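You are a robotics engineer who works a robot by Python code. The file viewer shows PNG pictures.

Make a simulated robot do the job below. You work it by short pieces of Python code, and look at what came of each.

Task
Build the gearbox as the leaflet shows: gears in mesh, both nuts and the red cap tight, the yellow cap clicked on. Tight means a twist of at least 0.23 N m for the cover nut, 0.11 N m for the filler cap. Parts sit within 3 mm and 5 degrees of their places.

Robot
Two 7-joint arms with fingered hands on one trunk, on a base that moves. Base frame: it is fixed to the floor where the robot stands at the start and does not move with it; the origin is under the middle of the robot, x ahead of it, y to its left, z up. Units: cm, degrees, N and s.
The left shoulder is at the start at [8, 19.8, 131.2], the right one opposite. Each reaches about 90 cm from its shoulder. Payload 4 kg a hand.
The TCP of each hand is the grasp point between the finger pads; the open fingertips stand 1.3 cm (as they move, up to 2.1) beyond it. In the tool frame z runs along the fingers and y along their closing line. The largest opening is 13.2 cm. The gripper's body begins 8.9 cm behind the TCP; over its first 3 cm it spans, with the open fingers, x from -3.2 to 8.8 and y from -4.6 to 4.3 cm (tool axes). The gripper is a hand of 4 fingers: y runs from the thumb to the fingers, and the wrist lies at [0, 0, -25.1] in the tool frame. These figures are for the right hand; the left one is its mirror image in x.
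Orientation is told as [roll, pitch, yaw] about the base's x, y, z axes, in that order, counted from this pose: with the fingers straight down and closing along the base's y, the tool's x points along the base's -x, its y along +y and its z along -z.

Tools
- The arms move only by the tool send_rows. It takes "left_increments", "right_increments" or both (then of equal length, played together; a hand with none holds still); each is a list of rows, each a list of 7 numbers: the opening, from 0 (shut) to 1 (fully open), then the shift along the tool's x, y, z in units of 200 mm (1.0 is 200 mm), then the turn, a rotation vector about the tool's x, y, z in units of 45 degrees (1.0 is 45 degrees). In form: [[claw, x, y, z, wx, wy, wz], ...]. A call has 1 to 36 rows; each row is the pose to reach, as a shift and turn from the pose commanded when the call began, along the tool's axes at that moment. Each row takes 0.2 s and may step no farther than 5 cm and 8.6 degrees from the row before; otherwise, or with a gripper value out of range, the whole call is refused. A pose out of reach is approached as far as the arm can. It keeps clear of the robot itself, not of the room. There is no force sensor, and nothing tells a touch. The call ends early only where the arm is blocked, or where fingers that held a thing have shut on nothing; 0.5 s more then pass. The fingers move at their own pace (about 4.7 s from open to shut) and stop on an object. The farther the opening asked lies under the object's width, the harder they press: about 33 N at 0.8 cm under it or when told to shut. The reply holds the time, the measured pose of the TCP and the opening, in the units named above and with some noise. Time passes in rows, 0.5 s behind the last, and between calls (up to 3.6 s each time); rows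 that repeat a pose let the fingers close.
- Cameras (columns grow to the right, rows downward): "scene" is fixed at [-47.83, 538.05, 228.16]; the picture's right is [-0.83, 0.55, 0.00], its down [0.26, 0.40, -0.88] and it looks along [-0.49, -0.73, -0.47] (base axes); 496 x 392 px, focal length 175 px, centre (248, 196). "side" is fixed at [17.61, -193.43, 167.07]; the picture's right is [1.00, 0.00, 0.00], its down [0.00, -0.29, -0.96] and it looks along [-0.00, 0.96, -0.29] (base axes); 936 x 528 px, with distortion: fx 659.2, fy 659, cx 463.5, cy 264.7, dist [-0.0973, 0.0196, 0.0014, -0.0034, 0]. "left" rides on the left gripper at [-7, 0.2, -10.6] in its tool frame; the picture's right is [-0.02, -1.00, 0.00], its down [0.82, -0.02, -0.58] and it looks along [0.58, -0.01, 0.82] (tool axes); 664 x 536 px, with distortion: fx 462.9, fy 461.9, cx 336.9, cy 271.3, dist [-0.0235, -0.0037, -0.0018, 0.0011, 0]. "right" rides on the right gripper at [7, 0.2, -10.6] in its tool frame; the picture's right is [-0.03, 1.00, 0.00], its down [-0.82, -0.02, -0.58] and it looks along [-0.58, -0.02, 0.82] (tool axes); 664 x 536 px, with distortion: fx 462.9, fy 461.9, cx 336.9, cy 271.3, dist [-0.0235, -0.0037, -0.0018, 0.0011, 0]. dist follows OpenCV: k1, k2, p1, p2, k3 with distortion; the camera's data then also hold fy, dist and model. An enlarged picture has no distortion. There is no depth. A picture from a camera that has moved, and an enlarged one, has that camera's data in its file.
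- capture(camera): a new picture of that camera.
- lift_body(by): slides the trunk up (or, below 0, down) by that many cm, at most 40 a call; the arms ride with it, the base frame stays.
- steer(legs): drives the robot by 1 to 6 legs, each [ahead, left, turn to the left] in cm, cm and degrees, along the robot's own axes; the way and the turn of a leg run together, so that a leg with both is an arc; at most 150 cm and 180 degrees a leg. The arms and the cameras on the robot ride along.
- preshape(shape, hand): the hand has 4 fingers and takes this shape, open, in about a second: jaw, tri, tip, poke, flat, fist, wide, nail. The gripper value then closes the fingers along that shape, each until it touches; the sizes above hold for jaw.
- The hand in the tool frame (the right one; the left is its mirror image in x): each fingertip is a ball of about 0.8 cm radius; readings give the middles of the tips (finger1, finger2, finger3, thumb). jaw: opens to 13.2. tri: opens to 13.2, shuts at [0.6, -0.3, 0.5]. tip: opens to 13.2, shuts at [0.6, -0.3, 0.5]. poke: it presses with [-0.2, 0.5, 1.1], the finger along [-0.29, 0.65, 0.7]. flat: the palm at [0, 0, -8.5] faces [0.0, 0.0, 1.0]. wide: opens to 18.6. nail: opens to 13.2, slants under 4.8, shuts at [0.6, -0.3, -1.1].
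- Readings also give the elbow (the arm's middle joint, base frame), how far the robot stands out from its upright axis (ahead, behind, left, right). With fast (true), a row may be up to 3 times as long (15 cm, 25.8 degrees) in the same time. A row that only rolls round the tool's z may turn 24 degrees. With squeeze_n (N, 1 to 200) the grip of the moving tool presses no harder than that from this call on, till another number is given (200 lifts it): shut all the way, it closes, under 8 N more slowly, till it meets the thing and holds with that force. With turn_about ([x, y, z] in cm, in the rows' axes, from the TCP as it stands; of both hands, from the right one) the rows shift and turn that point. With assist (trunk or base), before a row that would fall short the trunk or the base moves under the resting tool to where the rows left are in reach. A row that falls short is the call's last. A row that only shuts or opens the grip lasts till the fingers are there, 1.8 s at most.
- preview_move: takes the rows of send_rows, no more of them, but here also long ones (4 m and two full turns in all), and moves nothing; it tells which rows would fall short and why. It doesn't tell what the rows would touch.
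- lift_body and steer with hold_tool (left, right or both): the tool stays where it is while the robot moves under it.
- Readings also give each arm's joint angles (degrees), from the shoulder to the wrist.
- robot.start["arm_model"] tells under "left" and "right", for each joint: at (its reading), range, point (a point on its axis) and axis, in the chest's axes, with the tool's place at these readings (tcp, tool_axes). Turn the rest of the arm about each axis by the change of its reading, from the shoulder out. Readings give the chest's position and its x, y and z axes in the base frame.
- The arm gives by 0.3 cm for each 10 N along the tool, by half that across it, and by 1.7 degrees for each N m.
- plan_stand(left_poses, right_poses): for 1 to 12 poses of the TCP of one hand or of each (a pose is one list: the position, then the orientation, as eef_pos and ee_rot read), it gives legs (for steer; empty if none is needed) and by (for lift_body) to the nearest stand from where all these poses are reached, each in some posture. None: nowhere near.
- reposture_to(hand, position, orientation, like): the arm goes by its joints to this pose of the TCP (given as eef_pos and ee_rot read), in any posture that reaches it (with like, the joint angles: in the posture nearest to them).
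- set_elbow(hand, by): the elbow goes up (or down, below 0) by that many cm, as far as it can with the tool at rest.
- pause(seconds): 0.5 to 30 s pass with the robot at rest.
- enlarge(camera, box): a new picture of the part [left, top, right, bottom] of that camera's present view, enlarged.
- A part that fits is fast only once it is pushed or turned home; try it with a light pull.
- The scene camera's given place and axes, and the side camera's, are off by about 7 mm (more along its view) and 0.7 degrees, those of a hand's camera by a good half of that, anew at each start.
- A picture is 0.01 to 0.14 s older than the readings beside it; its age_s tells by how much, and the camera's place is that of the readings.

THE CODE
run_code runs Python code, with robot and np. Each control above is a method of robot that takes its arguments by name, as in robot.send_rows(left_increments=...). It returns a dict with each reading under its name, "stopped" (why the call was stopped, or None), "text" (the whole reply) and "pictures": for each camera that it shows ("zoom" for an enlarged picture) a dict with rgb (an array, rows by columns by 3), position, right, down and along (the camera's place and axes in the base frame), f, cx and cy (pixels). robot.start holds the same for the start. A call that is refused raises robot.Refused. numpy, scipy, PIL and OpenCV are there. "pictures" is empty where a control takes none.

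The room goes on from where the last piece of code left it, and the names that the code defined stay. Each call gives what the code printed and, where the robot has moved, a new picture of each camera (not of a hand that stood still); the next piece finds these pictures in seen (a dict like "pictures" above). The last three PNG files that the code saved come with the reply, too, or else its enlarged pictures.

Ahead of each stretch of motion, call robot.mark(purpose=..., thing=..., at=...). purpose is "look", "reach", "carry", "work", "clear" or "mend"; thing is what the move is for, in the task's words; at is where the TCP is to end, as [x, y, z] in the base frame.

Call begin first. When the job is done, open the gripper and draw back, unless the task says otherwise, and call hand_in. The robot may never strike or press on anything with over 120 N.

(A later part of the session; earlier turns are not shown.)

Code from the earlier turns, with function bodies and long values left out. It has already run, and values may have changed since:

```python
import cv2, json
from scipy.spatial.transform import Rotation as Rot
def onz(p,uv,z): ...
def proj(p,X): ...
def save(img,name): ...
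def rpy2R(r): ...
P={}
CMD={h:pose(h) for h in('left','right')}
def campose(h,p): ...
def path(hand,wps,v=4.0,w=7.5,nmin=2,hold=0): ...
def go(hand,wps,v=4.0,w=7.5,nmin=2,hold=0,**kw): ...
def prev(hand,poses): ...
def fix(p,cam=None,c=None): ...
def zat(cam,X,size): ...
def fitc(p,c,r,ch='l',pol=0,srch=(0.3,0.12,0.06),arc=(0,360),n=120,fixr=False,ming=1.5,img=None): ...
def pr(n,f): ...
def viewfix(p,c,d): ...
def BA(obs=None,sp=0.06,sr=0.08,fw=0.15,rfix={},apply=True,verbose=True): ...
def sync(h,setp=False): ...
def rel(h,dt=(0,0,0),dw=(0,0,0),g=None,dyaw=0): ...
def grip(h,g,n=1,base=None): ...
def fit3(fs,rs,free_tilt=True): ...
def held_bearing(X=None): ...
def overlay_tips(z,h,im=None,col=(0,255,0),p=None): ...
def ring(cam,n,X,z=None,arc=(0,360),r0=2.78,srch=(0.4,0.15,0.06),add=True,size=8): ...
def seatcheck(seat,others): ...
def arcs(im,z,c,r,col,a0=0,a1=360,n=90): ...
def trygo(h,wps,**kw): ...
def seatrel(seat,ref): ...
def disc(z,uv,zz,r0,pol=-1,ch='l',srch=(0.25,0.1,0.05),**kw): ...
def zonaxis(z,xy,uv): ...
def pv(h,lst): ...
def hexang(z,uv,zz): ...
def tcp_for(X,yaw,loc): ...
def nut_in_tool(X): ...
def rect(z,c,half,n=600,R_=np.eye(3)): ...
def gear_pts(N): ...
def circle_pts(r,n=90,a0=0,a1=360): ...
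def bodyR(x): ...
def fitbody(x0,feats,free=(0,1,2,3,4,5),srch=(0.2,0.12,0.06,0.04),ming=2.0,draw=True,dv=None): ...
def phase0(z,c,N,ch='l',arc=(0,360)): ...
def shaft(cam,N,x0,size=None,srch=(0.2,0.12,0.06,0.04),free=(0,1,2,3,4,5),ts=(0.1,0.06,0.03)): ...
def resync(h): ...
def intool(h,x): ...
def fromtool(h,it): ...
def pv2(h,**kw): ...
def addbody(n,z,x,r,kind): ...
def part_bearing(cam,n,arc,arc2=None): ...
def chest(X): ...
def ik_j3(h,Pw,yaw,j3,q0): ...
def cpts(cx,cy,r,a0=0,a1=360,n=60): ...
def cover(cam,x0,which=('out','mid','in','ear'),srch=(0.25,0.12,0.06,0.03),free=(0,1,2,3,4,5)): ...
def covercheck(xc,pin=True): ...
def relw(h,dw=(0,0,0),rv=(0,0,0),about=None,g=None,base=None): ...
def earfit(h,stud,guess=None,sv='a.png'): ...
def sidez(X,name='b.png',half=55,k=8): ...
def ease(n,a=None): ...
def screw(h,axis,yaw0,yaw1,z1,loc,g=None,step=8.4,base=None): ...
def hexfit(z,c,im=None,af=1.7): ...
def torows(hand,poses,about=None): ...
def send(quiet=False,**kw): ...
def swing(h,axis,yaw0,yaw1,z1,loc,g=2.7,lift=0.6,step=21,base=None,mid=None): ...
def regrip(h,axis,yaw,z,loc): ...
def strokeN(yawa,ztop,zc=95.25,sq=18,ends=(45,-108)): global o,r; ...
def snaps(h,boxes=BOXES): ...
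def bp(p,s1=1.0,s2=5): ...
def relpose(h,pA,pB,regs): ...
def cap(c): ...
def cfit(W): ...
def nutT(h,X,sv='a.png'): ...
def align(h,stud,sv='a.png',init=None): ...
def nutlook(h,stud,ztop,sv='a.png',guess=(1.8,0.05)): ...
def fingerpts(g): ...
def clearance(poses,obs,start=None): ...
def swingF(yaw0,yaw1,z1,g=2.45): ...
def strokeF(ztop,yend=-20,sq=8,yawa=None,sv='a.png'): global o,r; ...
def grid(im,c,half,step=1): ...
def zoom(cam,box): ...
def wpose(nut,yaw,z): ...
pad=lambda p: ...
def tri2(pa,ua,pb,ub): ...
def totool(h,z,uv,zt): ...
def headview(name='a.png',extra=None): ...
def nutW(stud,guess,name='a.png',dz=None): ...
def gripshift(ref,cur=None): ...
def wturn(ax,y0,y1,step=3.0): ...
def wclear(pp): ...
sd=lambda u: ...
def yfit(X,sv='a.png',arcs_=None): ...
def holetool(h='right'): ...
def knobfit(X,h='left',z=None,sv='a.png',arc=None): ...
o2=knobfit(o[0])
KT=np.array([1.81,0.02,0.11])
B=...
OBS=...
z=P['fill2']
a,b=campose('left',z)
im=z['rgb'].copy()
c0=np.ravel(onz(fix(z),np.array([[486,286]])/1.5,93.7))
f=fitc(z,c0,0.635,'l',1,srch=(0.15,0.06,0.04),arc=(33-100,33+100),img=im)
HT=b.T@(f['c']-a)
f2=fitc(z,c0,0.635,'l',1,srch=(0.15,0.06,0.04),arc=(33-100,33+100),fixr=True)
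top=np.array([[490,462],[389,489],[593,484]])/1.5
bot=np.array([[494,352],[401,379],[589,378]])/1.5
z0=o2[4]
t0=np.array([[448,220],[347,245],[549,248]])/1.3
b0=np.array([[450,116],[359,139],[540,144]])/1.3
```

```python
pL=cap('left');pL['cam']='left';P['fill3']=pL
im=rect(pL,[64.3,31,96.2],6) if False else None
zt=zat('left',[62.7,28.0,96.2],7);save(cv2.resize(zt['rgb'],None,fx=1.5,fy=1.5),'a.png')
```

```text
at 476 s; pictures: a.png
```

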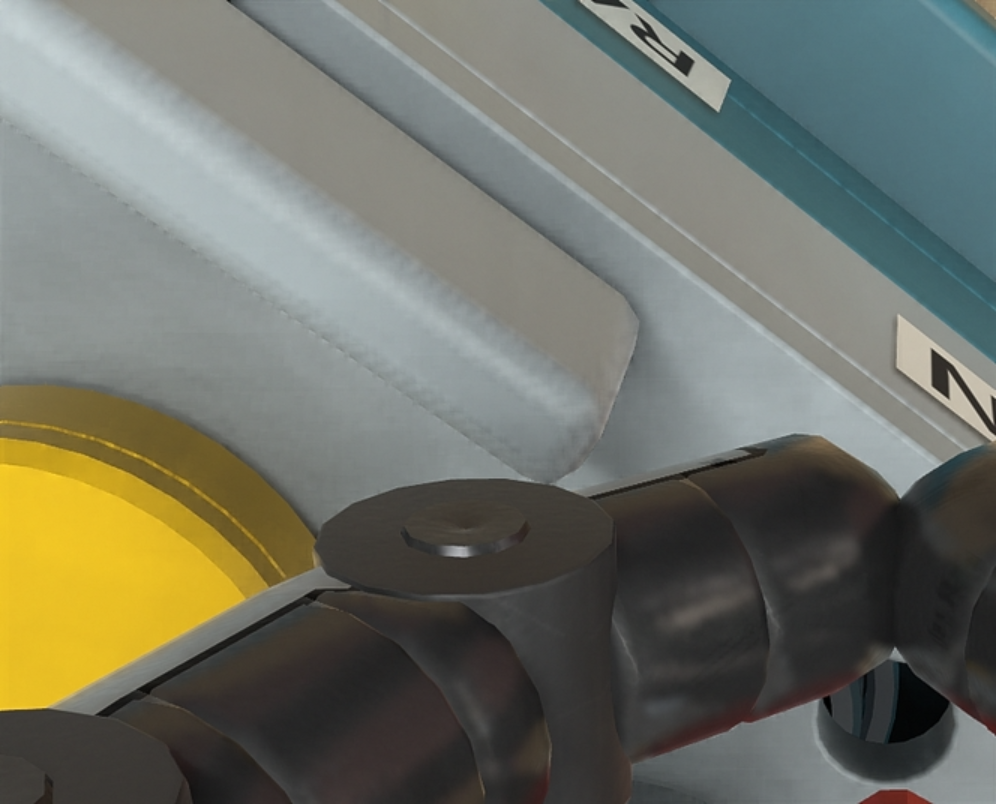

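```python
HL=f['c'].copy()
print('tab foot corner',onz(fix(zt),np.array([[628,298],[639,320]])/1.5,93.75)-HL)
print('tab top',onz(fix(zt),np.array([[603,428],[548,483],[575,470]])/1.5,96.05)-HL)
def fpts(yt,x):
    C=np.vstack([np.linspace([yt,0.5],[yt+1.55,-0.95],8),np.linspace([yt+1.55,-0.95],[yt+2.55,-4.2],8)])
    return np.array([[x,s*c[0],c[1]] for s in(-1,1) for c in C])
def dcyl(W,c,rr,zt_):
    dr=np.linalg.norm(W[:,:2]-c,axis=1)-rr;dz=W[:,2]-zt_;return np.where((dr<0)&(dz<0),np.maximum(dr,dz),np.hypot(np.maximum(dr,0),np.maximum(dz,0)))
def dtab(W):
    q=(W[:,:2]-[-1.68,-3.75])@rpy2R([0,0,-3.5])[:2,:2];d=np.c_[np.abs(q[:,0])-0.42,q[:,1],W[:,2]-96.2];return np.linalg.norm(np.maximum(d,0),axis=1)+np.minimum(d.max(1),0)
def redclr(yaw,zk,yf=1.93,yn=0.65,loc=(1.81,0,0.11),rpy=None):
    Rm=rpy2R([0,0,yaw] if rpy is None else rpy);W=np.array([0,0,zk])+(np.vstack([fpts(yf,1.8),fpts(yn,-1.8)])-loc)@Rm.T
    return np.round(np.array([dcyl(W,[3.46,-0.8],0.95,96.9).min(),dcyl(W,[3.46,-0.8],1.83,94.73).min(),dtab(W).min(),dcyl(W,[3.83,4.65],1.1,94.46).min()])-0.82,2)
for zk in (95.9,95.55,95.26):
    print('knob top',zk,' [shaft boss tab nut] shut | open 3.4')
    for yaw in range(220,95,-8): print(yaw,redclr(yaw,zk),redclr(yaw,zk,2.5,2.5))
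```

```text
tab foot corner [[-1.944 -3.961  0.05 ]
 [-1.84  -3.798  0.05 ]]
tab top [[-1.775 -3.755  2.35 ]
 [-1.181 -3.887  2.35 ]
 [-1.381 -3.77   2.35 ]]
knob top 95.9  [shaft boss tab nut] shut | open 3.4
220 [ 0.38  0.11 -0.54  4.18] [ 0.38  0.03 -0.69  4.28]
212 [ 0.75  0.27 -0.35  3.92] [ 0.75  0.22 -1.15  3.95]
204 [ 1.08  0.47 -0.01  3.66] [ 1.1   0.48 -0.89  3.61]
196 [1.35 0.69 0.42 3.4 ] [ 1.44  0.77 -0.39  3.27]
188 [1.62 0.92 0.92 3.12] [1.77 1.06 0.18 2.95]
180 [1.88 1.16 0.64 2.84] [2.09 1.36 0.49 2.61]
172 [2.13 1.39 0.3  2.57] [2.4  1.65 0.03 2.29]
164 [2.19 1.45 0.1  2.33] [ 2.47  1.72 -0.29  2.  ]
156 [1.94 1.22 0.14 2.14] [ 2.17  1.43 -0.24  1.78]
148 [1.69 0.98 0.28 2.03] [ 1.86  1.14 -0.08  1.65]
140 [1.42 0.75 0.5  1.99] [1.53 0.84 0.22 1.61]
132 [1.15 0.52 0.85 2.04] [1.19 0.55 0.66 1.66]
124 [0.84 0.31 1.26 2.16] [0.84 0.28 1.15 1.8 ]
116 [0.48 0.14 1.69 2.35] [0.48 0.07 1.62 1.4 ]
108 [0.07 0.02 2.11 2.24] [ 0.07 -0.03  2.08  0.98]
100 [-0.37 -0.03  2.5   1.89] [-0.37 -0.04  2.49  0.63]
knob top 95.55  [shaft boss tab nut] shut | open 3.4
220 [ 0.38 -0.16 -0.73  4.12] [ 0.38 -0.27 -0.69  4.22]
212 [ 0.75  0.05 -0.57  3.85] [ 0.75 -0.01 -1.15  3.88]
204 [ 1.08  0.29 -0.25  3.59] [ 1.1   0.3  -1.03  3.54]
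196 [1.35 0.54 0.24 3.31] [ 1.44  0.63 -0.49  3.2 ]
188 [1.62 0.8  0.8  3.  ] [1.77 0.95 0.11 2.84]
180 [1.88 1.05 0.53 2.69] [2.09 1.26 0.44 2.47]
172 [2.13 1.29 0.11 2.38] [ 2.4   1.56 -0.07  2.12]
164 [ 2.19  1.35 -0.16  2.11] [ 2.47  1.63 -0.52  1.8 ]
156 [ 1.94  1.11 -0.1   1.91] [ 2.17  1.34 -0.49  1.55]
148 [1.69 0.86 0.07 1.78] [ 1.86  1.03 -0.31  1.4 ]
140 [1.42 0.61 0.33 1.74] [1.53 0.71 0.08 1.35]
132 [1.15 0.35 0.72 1.79] [1.19 0.39 0.59 1.41]
124 [0.84 0.11 1.18 1.92] [0.84 0.07 1.11 1.57]
116 [ 0.48 -0.11  1.64  2.13] [ 0.48 -0.21  1.62  1.16]
108 [ 0.07 -0.28  2.09  1.98] [ 0.07 -0.38  2.08  0.72]
100 [-0.37 -0.38  2.49  1.64] [-0.37 -0.39  2.49  0.38]
knob top 95.26  [shaft boss tab nut] shut | open 3.4
220 [ 0.38 -0.3  -0.89  4.09] [ 0.38 -0.45 -0.69  4.19]
212 [ 0.75 -0.05 -0.7   3.82] [ 0.75 -0.12 -1.15  3.85]
204 [ 1.08  0.21 -0.41  3.55] [ 1.1   0.23 -1.11  3.5 ]
196 [1.35 0.48 0.17 3.25] [ 1.44  0.57 -0.6   3.15]
188 [1.62 0.75 0.75 2.91] [1.77 0.9  0.05 2.77]
180 [1.88 1.   0.47 2.57] [2.09 1.22 0.43 2.37]
172 [2.13 1.25 0.02 2.23] [ 2.4   1.52 -0.11  1.98]
164 [ 2.19  1.32 -0.28  1.94] [ 2.47  1.6  -0.63  1.63]
156 [ 1.94  1.07 -0.22  1.71] [ 2.17  1.3  -0.69  1.36]
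148 [ 1.69  0.81 -0.02  1.57] [ 1.86  0.98 -0.5   1.19]
140 [1.42 0.55 0.26 1.53] [ 1.53  0.65 -0.    1.14]
132 [1.15 0.28 0.67 1.58] [1.19 0.32 0.56 1.2 ]
124 [0.84 0.02 1.14 1.73] [ 0.84 -0.03  1.1   1.38]
116 [ 0.48 -0.24  1.62  1.96] [ 0.48 -0.37  1.62  0.95]
108 [ 0.07 -0.47  2.09  1.77] [ 0.07 -0.65  2.08  0.52]
100 [-0.37 -0.64  2.49  1.42] [-0.37 -0.68  2.49  0.18]
at 476 s; pictures: none, as the robot has not moved
```

```python
def feats(h='left',F=None,sv=None):
    """rays (in the tool frame) to fixed round features"""
    out={};ims=[]
    for k,(c,r_,ch,pol) in F.items():
        zz=zat(h,c,max(4,r_*3));a,b=campose(h,zz);im=zz['rgb'].copy();ff=fitc(zz,c,r_,ch,pol,srch=(min(0.3,r_*0.5),0.08,0.04),img=im);pr(k,ff);ims.append(im)
        out[k]=(b.T@(ff['c']-a),ff['c'],b.T@(fix(zz)['position']-a),b,ff['r'])
    if sv: save(np.hstack(ims),sv)
    return out
cy=np.ravel(onz(fix(pL),np.array([[125,197]]),95.1));cn=np.ravel(onz(fix(pL),np.array([[367,339]]),94.46));chh=np.ravel(onz(fix(pL),np.array([[384,382]]),86.1));print(cy,cn,chh)
F0={'nut':(cn,0.40,'l',-1),'hold':(chh,0.635,'l',1)}
g0=feats('left',F0,'a.png')
```

```text
[67.178 25.767 95.1  ] [68.321 37.066 94.46 ] [77.329 45.937 86.1  ]
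nut [68.342 37.086 94.46 ] r 0.400 rms 0.0024 n 111
hold [77.327 45.928 86.1  ] r 0.641 rms 0.0052 n 117
at 478 s; pictures: a.png
```

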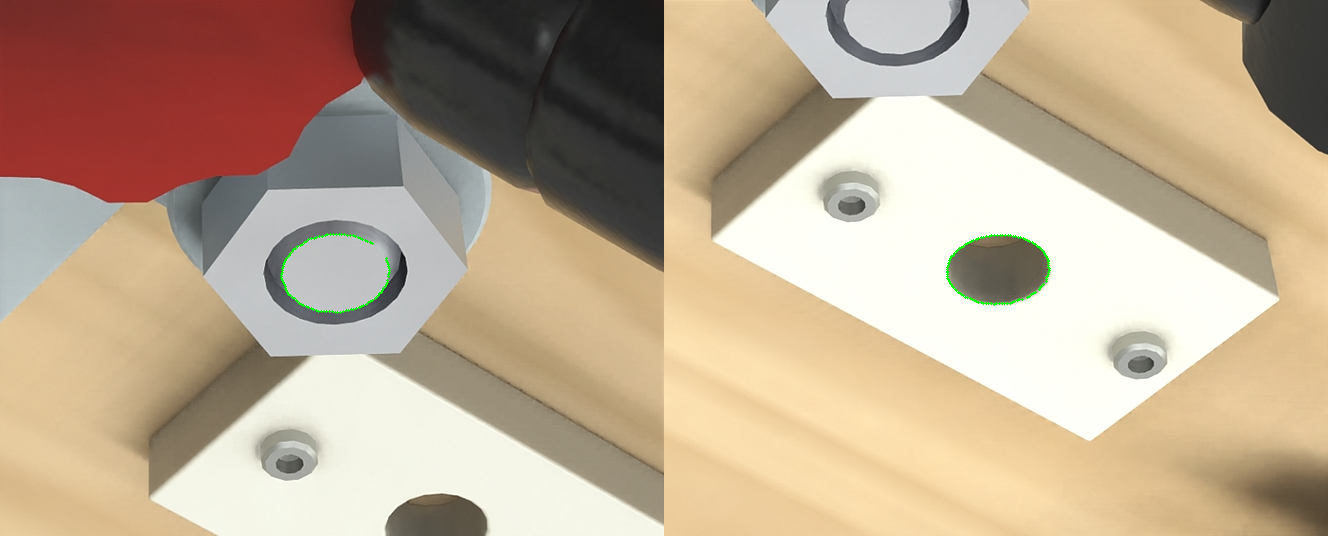

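```python
F0['yel']=(np.array([67.35,26.0,95.15]),2.05,'l',-1)
g0=feats('left',F0)
p0,R0_=CMD['left'];HC=p0+R0_@np.array([1.675,0.14,4.944]);print('hole in cmd space',HC)
KT=np.array([1.815,0.01,0.11])
B=path('left',[(tcp_for(HC+[0,0,3.6],201,KT),201,None),(tcp_for(HC+[0,0,2.5],197,KT),197,None)],v=0.8)
robot.mark(purpose='carry',thing='red cap',at=[float(x) for x in tcp_for(HC+[0,0,1.9],197,KT)])
r=send(left=B)
F1={k:(g0[k][1],g0[k][4],F0[k][2],F0[k][3]) for k in F0}
sidez([64.36,32.35,95],'b.png',half=70,k=6)
a,b,_=sync('left');o5=knobfit(a+b@KT,sv=None)
for k in F1:
    try: g1=feats('left',{k:F1[k]},k+'.png');print(k,g1[k][1]-g0[k][1])
    except Exception as e: print(k,e)
sidez([64.36,32.35,95],'b.png',half=70,k=6);
```

```text
nut [68.342 37.086 94.46 ] r 0.400 rms 0.0024 n 112
hold [77.327 45.928 86.1  ] r 0.641 rms 0.0053 n 116
yel [67.4  26.   95.15] r 2.150 rms 0.0101 n 33
hole in cmd space [64.312 32.126 93.566]
t 481.6 stopped None chest [22.8, 27.36, 140.5] [0.0022, -0.0013, 1.0]
left [62.55, 31.48, 96.27] [0.0, -0.3, -162.8] w 0.87 q [-22.4, -32.1, 69.4, 71.3, 53.8, -139.4, 6.8]
   cmd [62.574 31.605 96.176] [   0.    0. -163.] tips [[-1.77, 0.74, 0.42], [1.72, 1.91, 0.33], [1.83, -1.95, 0.53], [-1.81, -0.56, 0.45]]
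sync left cam [62.6   31.59  96.181] [   0.169   -0.313 -162.748] read [62.55 31.48 96.27] cam-cmd [ 0.026 -0.015  0.005]
knob [64.339 32.106 96.061] r 1.254 amp 0.052 ridge 19.6 n 141 in tool [1.815 0.023 0.11 ] yaw 197.25471212711227
nut [68.268 36.901 94.46 ] r 0.399 rms 0.0024 n 104
nut [-0.074 -0.185  0.   ]
hold [77.244 45.732 86.1  ] r 0.638 rms 0.0062 n 78
hold [-0.083 -0.196  0.   ]
yel [67.288 25.863 95.15 ] r 2.075 rms 0.0136 n 19
yel [-0.112 -0.137  0.   ]
at 483 s; pictures: scene, left, side, hold.png, yel.png, b.png
```

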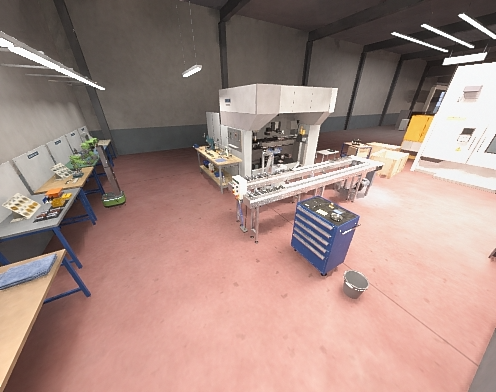

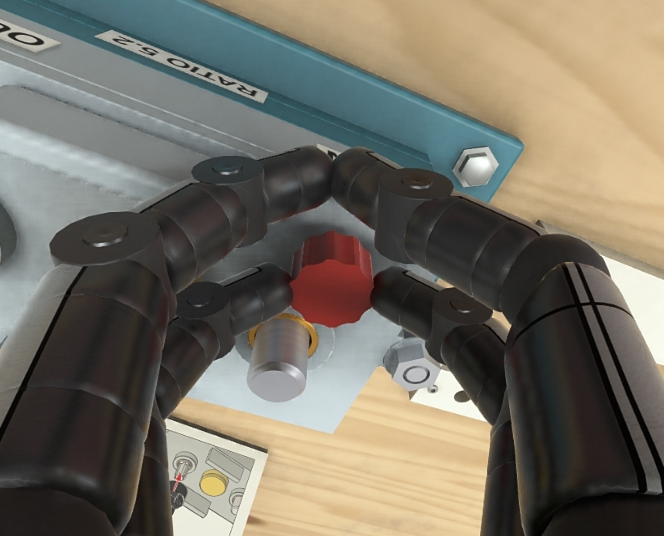

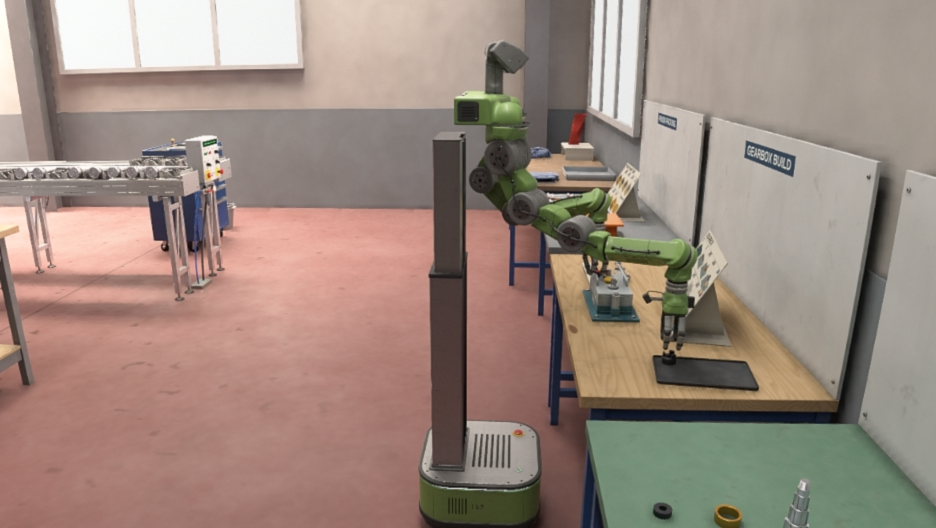

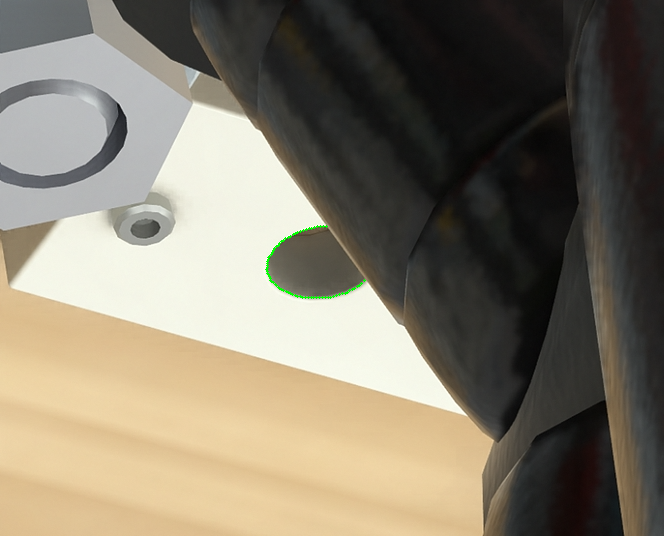

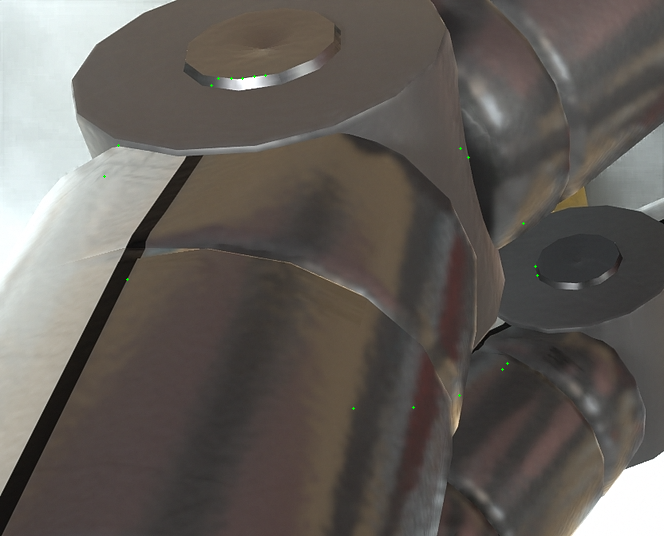

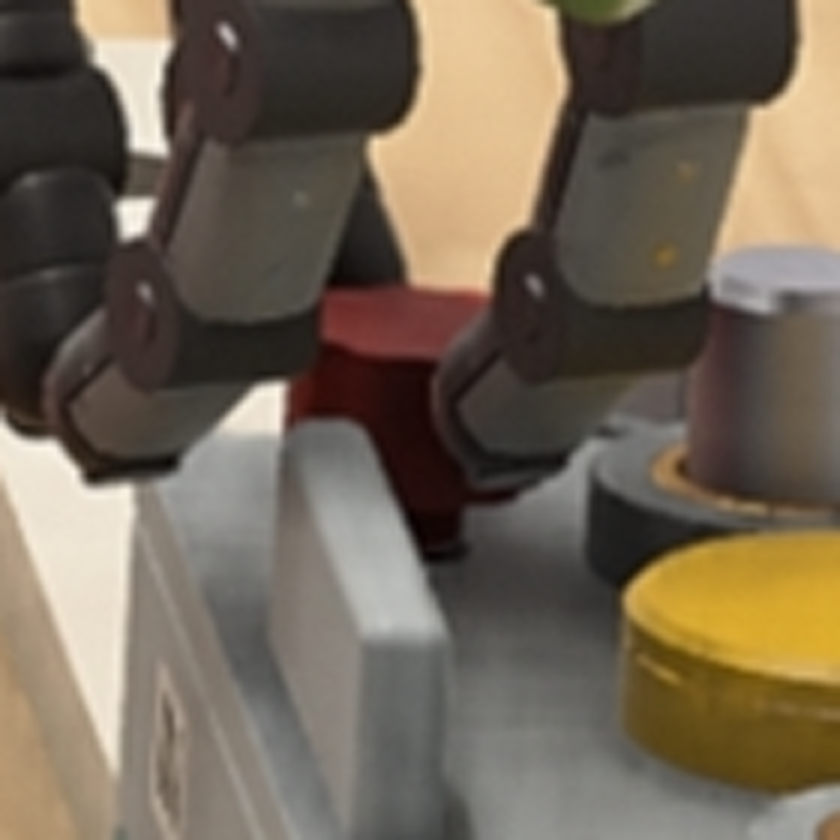

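```python
pB=cap('left');pB['cam']='left';P['fill4']=pB
aA,bA=campose('left',P['fill3']);aB,bB=campose('left',pB)
regs=[([(330,10),(540,10),(600,90),(600,210),(520,205),(500,160)],85.15),([(260,400),(325,400),(390,440),(400,500),(260,510)],85.15)]
x,sd,rms=relpose('left',P['fill3'],pB,regs);print(x,sd,rms,'cam says',aB-aA,Rot.from_matrix(bB@bA.T).as_rotvec(degrees=True))
Rn=Rot.from_rotvec(x[3:],degrees=True).as_matrix()@bA;kn=aA+x[:3]+Rn@(KT+[0,0,2.19]);print('stem bottom - hole',kn-HL)
s=zat('side',[64.36,32.35,94],7);u=np.ravel(proj(fix(s),np.array([[64.36,32.35,94]]))).round().astype(int)
im=s['rgb'][u[1]-22:u[1]+22,u[0]-22:u[0]+28];im=(255*(im/255.)**0.6).astype(np.uint8);save(cv2.resize(im,None,fx=18,fy=18,interpolation=cv2.INTER_CUBIC),'a.png')
```

```text
[ -0.218   0.194  -2.582  -0.172   0.122 -15.636] [0.019 0.036 0.049 0.142 0.103 0.037] 1.4964798401700161 cam says [-0.249  0.032 -2.569] [ -0.361   0.179 -15.804]
stem bottom - hole [ 0.1   -0.138  0.162]
at 487 s; pictures: a.png
```

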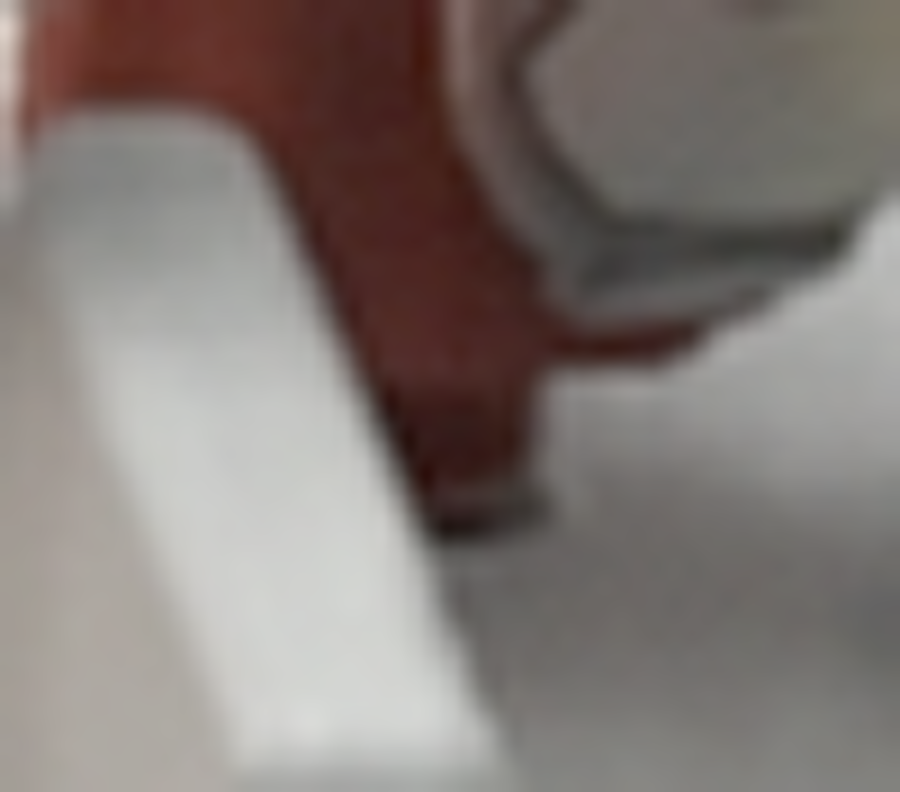

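```python
r=go('left',[rel('left',dw=(-0.06,0.15,-0.05)),rel('left',dw=(-0.06,0.15,-0.55))],v=0.2)
def redside(name='b.png'):
    s=zat('side',[64.36,32.35,94],7);u=np.ravel(proj(fix(s),np.array([[64.36,32.35,94]]))).round().astype(int)
    im=s['rgb'][u[1]-55:u[1]+25,u[0]-45:u[0]+45];im=cv2.resize((255*(im/255.)**0.7).astype(np.uint8),None,fx=10,fy=10,interpolation=cv2.INTER_CUBIC)
    if name: save(im,name)
    return im
a,b,_=sync('left');o5=knobfit(a+b@KT);g1=feats('left',{'nut':F1['nut']});print('knob-hole',o5[0]-(HL+g1['nut'][1]-g0['nut'][1]));RS=[redside()]
```

```text
t 490.4 stopped None chest [22.79, 27.38, 140.5] [0.0021, -0.0011, 1.0]
left [62.54, 31.79, 95.88] [0.1, -0.3, -162.7] w 0.89 q [-22.2, -32.1, 68.6, 71.7, 53.1, -138.5, 6.1]
   cmd [62.514 31.755 95.626] [   0.    0. -163.] tips [[-1.67, 0.64, 0.5], [1.72, 1.91, 0.33], [1.78, -1.93, 0.43], [-1.81, -0.56, 0.45]]
sync left cam [62.54  31.818 95.852] [   0.15    -0.229 -162.661] read [62.54 31.79 95.88] cam-cmd [0.027 0.063 0.226]
knob [64.358 32.366 95.734] r 1.263 amp 0.052 ridge 19.6 n 157 in tool [1.901 0.019 0.099] yaw 197.33370038821286
nut [68.289 37.083 94.46 ] r 0.401 rms 0.0025 n 104
knob-hole [ 0.145 -0.047  2.034]
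at 491 s; pictures: scene, left, side, a.png, b.png
```

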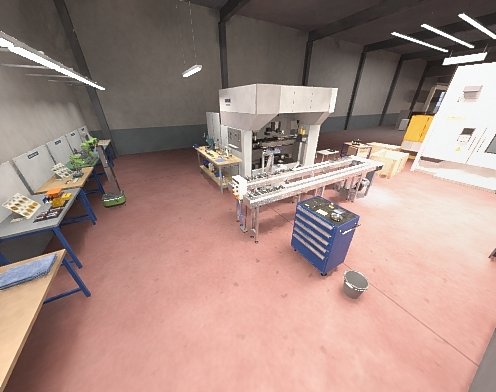

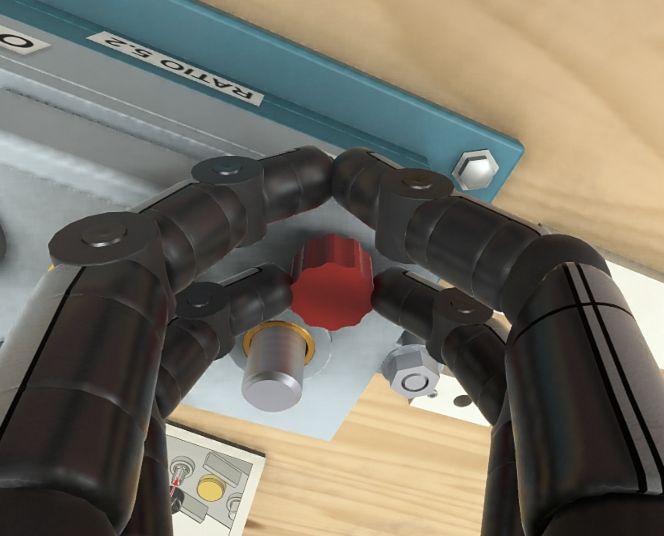

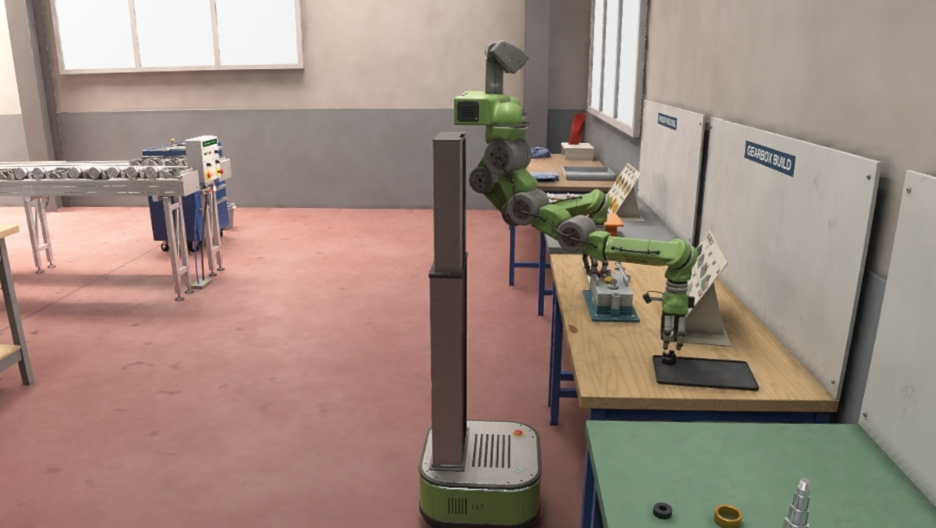

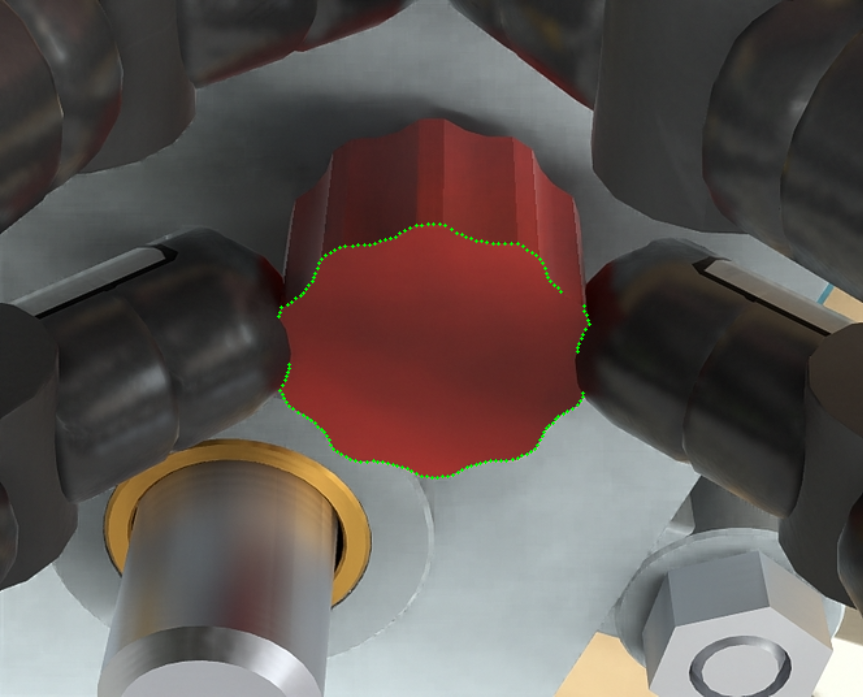

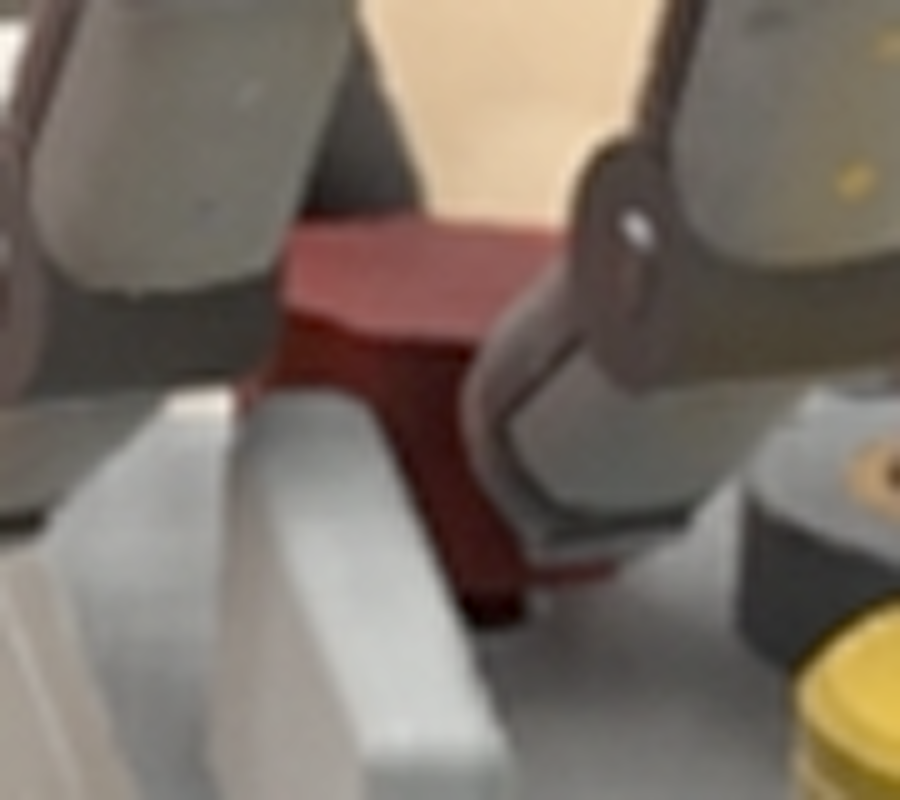

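```python
def sraw():
    return np.mean([zat('side',[64.36,32.35,94],7)['rgb'].astype(float) for _ in range(2)],0)
SR=[sraw()]
p0,R0_=CMD['left'];AX=(p0+R0_@KT)[:2];print(AX)
ys=197+(128-197)*ease(12)
B=[(np.r_[AX,p0[2]+np.interp(-y,[-190,-170,-150,-128],[0,0.15,0.15,0.05])]-rpy2R([0,0,y])@np.r_[KT[:2],0],rpy2R([0,0,y]),0) for y in ys];print(np.round(ys,1))
robot.mark(purpose='work',thing='red cap',at=[float(x) for x in B[-1][0]])
if np.abs(np.diff(np.r_[197,ys])).max()<8.55:
    r=send(left=B)
    a,b,_=sync('left');o6=knobfit(a+b@KT);RS.append(redside(None));save(np.hstack(RS[-2:]),'b.png');SR.append(sraw())
```

```text
[64.252 32.276]
[194.8 188.8 182.2 175.6 169.1 162.5 155.9 149.4 142.8 136.2 130.2 128. ]
t 495.8 stopped None chest [22.78, 27.35, 140.38] [0.0021, -0.0011, 1.0]
left [63.12, 33.57, 95.89] [0.4, -0.1, 127.7] w 0.89 q [-18.7, -25.9, 56.4, 82.0, 60.5, -148.1, -59.4]
   cmd [63.143 33.712 95.676] [  0.   0. 128.] tips [[-1.67, 0.64, 0.5], [1.83, 1.86, 0.43], [1.78, -1.93, 0.43], [-1.81, -0.56, 0.45]]
sync left cam [63.166 33.897 95.733] [  0.468  -0.21  127.902] read [63.12 33.57 95.89] cam-cmd [0.023 0.185 0.057]
knob [64.384 32.39  95.617] r 1.265 amp 0.053 ridge 22.8 n 165 in tool [ 1.934 -0.03   0.108] yaw 127.89329465525124
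at 497 s; pictures: scene, left, side, a.png, b.png
```

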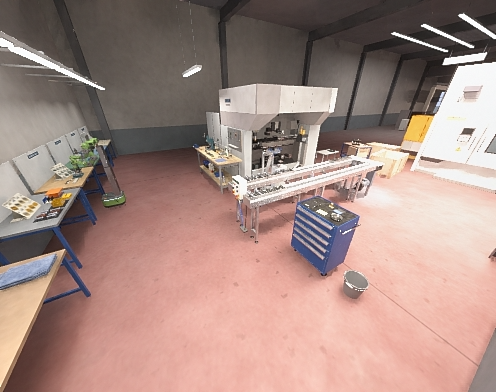

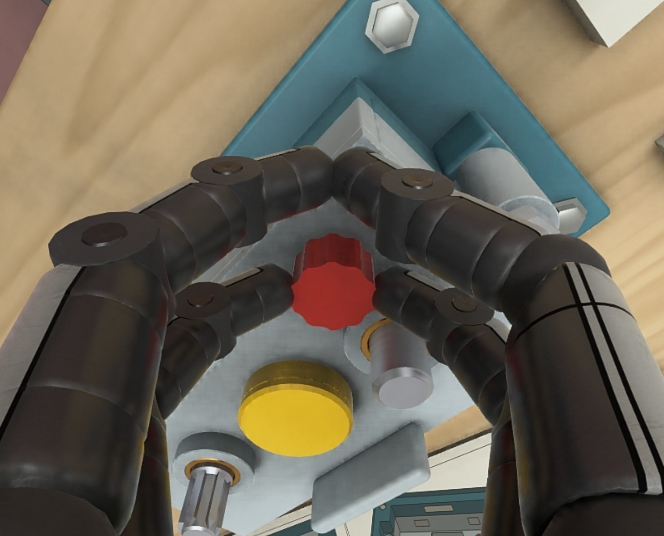

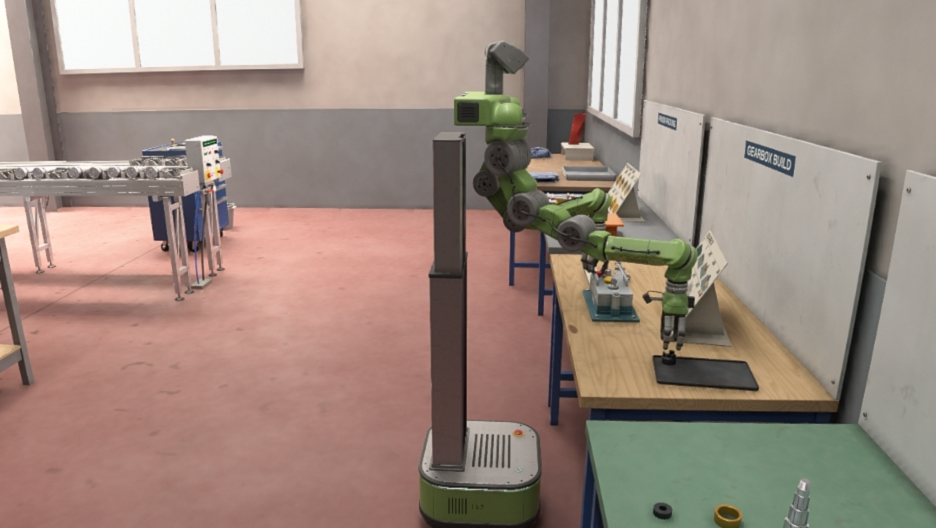

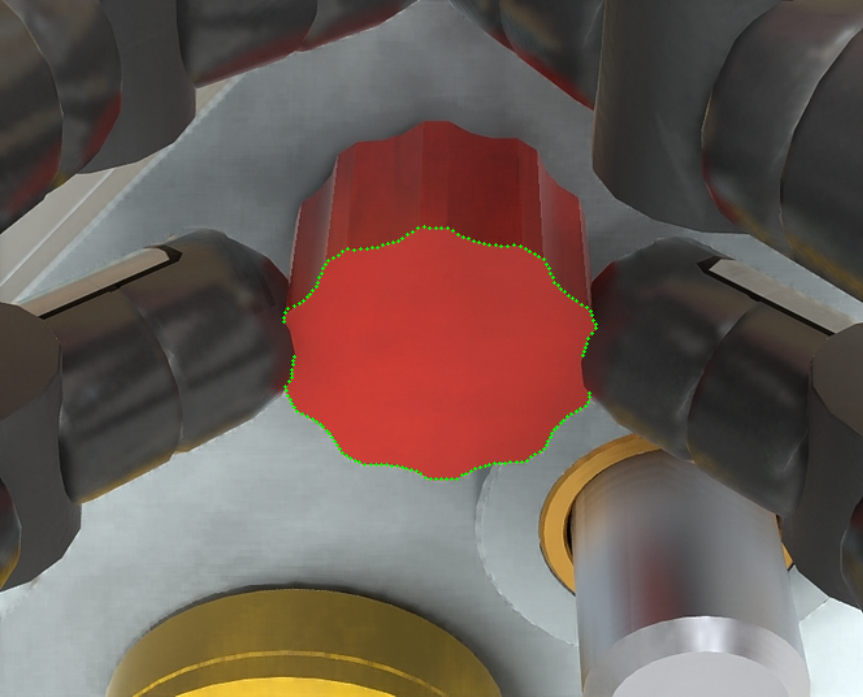

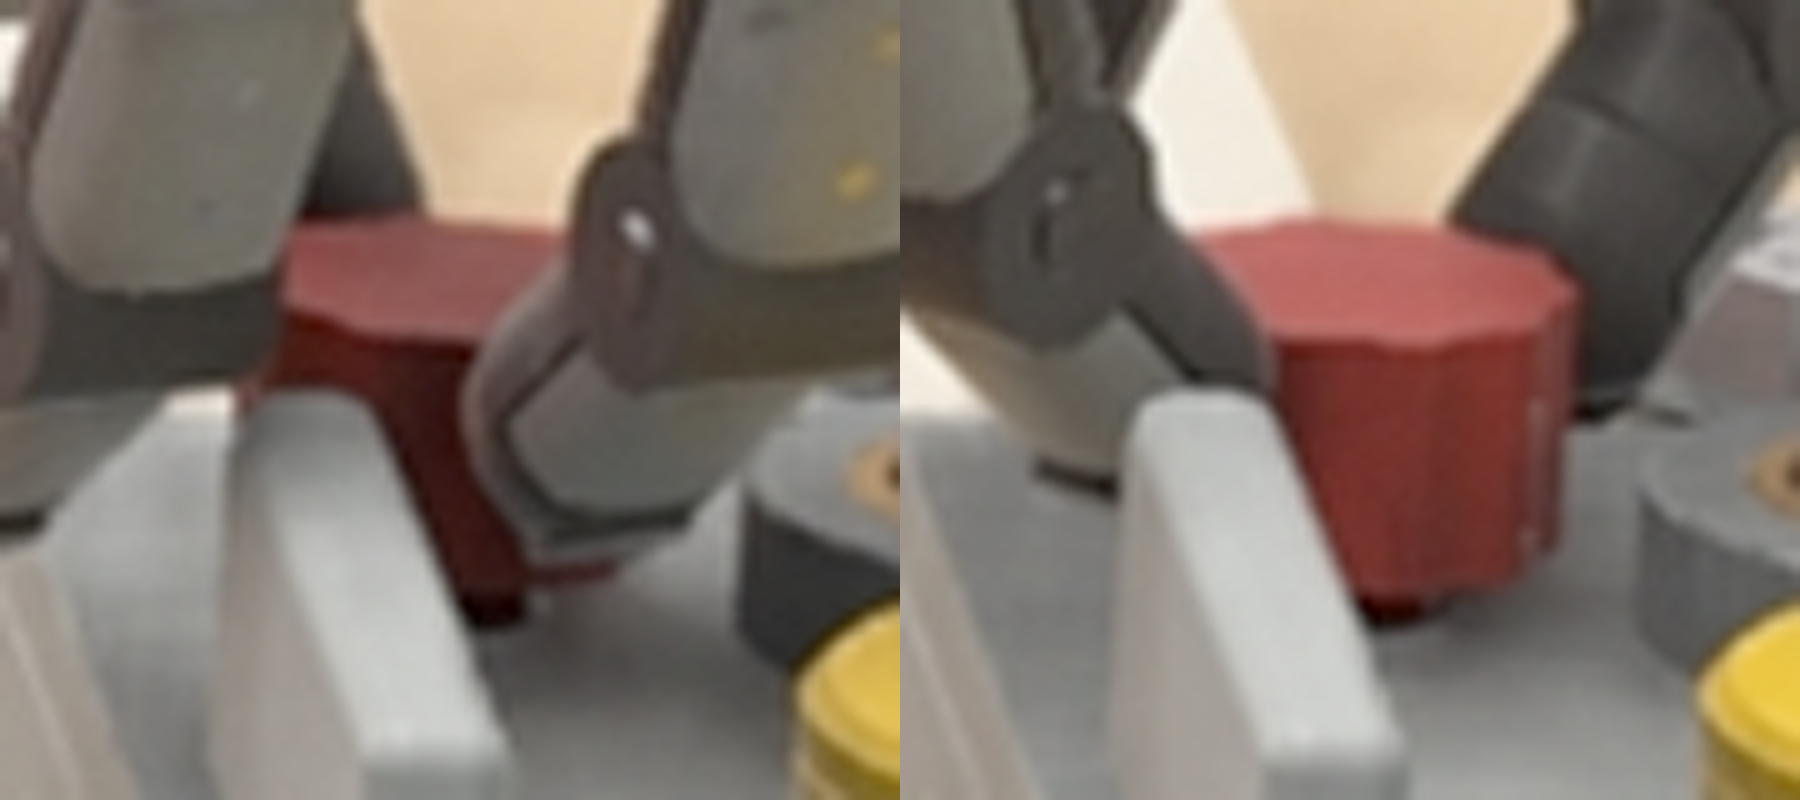

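```python
s=zat('side',[64.36,32.35,94],7);U0=np.ravel(proj(fix(s),np.array([[64.36,32.35,94]]))).round().astype(int);print(U0,np.ravel(proj(fix(s),np.array([[64.36,32.35,95]])))-np.ravel(proj(fix(s),np.array([[64.36,32.35,94]]))))
def sedges(I,cols=((38,55),(38,47),(47,52))):
    C=I[U0[1]-55:U0[1]+25,U0[0]-45:U0[0]+45];R_=C[...,0];red=(C[...,0]-C[...,1])/(C.sum(2)+10);out=[]
    def edge(v,y0,y1,pol):
        g=np.maximum(np.diff(v)*pol,0);k=y0+g[y0:y1].argmax();w=g[k-2:k+3];return (w*(np.arange(k-2,k+3)+1)).sum()/w.sum()
    out.append(edge(C[:,44:54,1].mean(1),17,33,-1));out.append(edge(R_[:,39:46].mean(1),30,45,-1));out.append(edge(R_[:,47:51].mean(1),55,62,-1));out.append(edge(C[:,27:34,1].mean(1),35,43,1))
    return np.round(out,2)
for I in SR: print(sedges(I))
```

```text
[465 265] [  0.988 -15.524]
[22.27 33.72 59.63 39.25]
[22.22 33.85 59.8  39.12]
at 499 s; pictures: 1549_zoom.png
```

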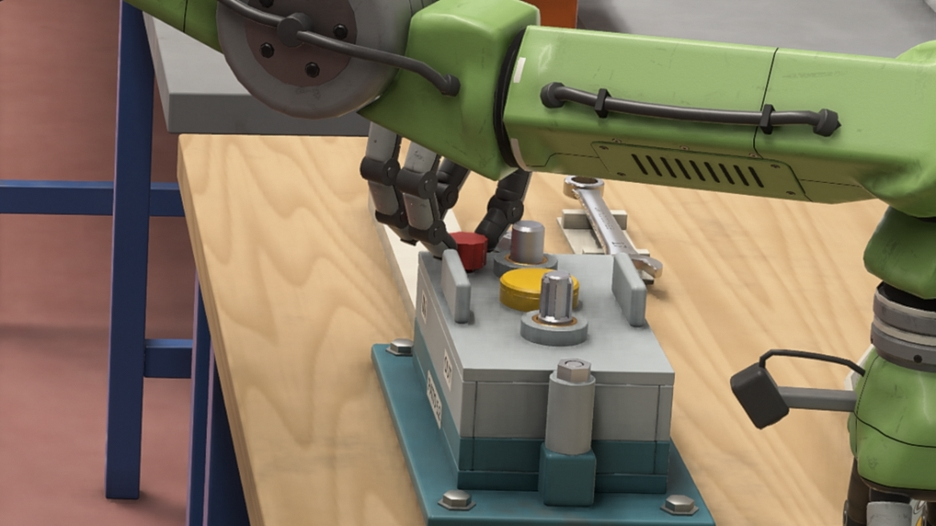

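```python
print([ (j['range']) for j in robot.start['arm_model']['left']['joints']] if 'joints' in robot.start['arm_model']['left'] else robot.start['arm_model']['left'].keys())
def kpose(y,z,g,ax=None): 
    ax=AX if ax is None else ax
    return (np.r_[ax,z]-rpy2R([0,0,y])@np.r_[KT[:2],0],rpy2R([0,0,y]),g/13.2)
z0=CMD['left'][0][2]
ys=128+(187-128)*ease(9)
B=[kpose(128,z0+0.1,3.2)]*2+[kpose(y,z0+np.interp(y,[128,145,172,187],[0.2,0.75,0.75,0.3]),3.2) for y in ys];print(np.diff(np.r_[128,ys]).max())
r=send(left=B)
a,b,_=sync('left');o7=knobfit([64.3,32.35,95.7]);RS.append(redside(None));save(np.hstack(RS[-2:]),'b.png');SR.append(sraw());print(sedges(SR[-1]))
```

```text
dict_keys(['at', 'range', 'point', 'axis', 'slides', 'tcp', 'tool_axes'])
7.866666666666674
t 503.4 stopped None chest [22.78, 27.35, 140.36] [0.002, -0.0012, 1.0]
left [62.57, 31.77, 96.12] [-0.1, -0.4, -172.8] w 3.18 q [-22.1, -31.8, 68.2, 72.4, 54.3, -140.3, -2.9]
   cmd [62.449 32.065 95.976] [   0.    0. -173.] tips [[-1.82, 2.4, 0.48], [1.89, 2.45, 0.43], [1.81, -2.41, 0.48], [-1.76, -2.41, 0.52]]
sync left cam [62.448 32.064 95.865] [  -0.081   -0.375 -172.779] read [62.57 31.77 96.12] cam-cmd [-0.001 -0.    -0.111]
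knob [64.178 32.378 95.7  ] r 1.247 amp 0.052 ridge 23.1 n 174 in tool [ 1.757 -0.093  0.153] yaw 187.2211505475213
[22.34 33.96 59.71 39.23]
at 503 s; pictures: scene, left, side, a.png, b.png
```

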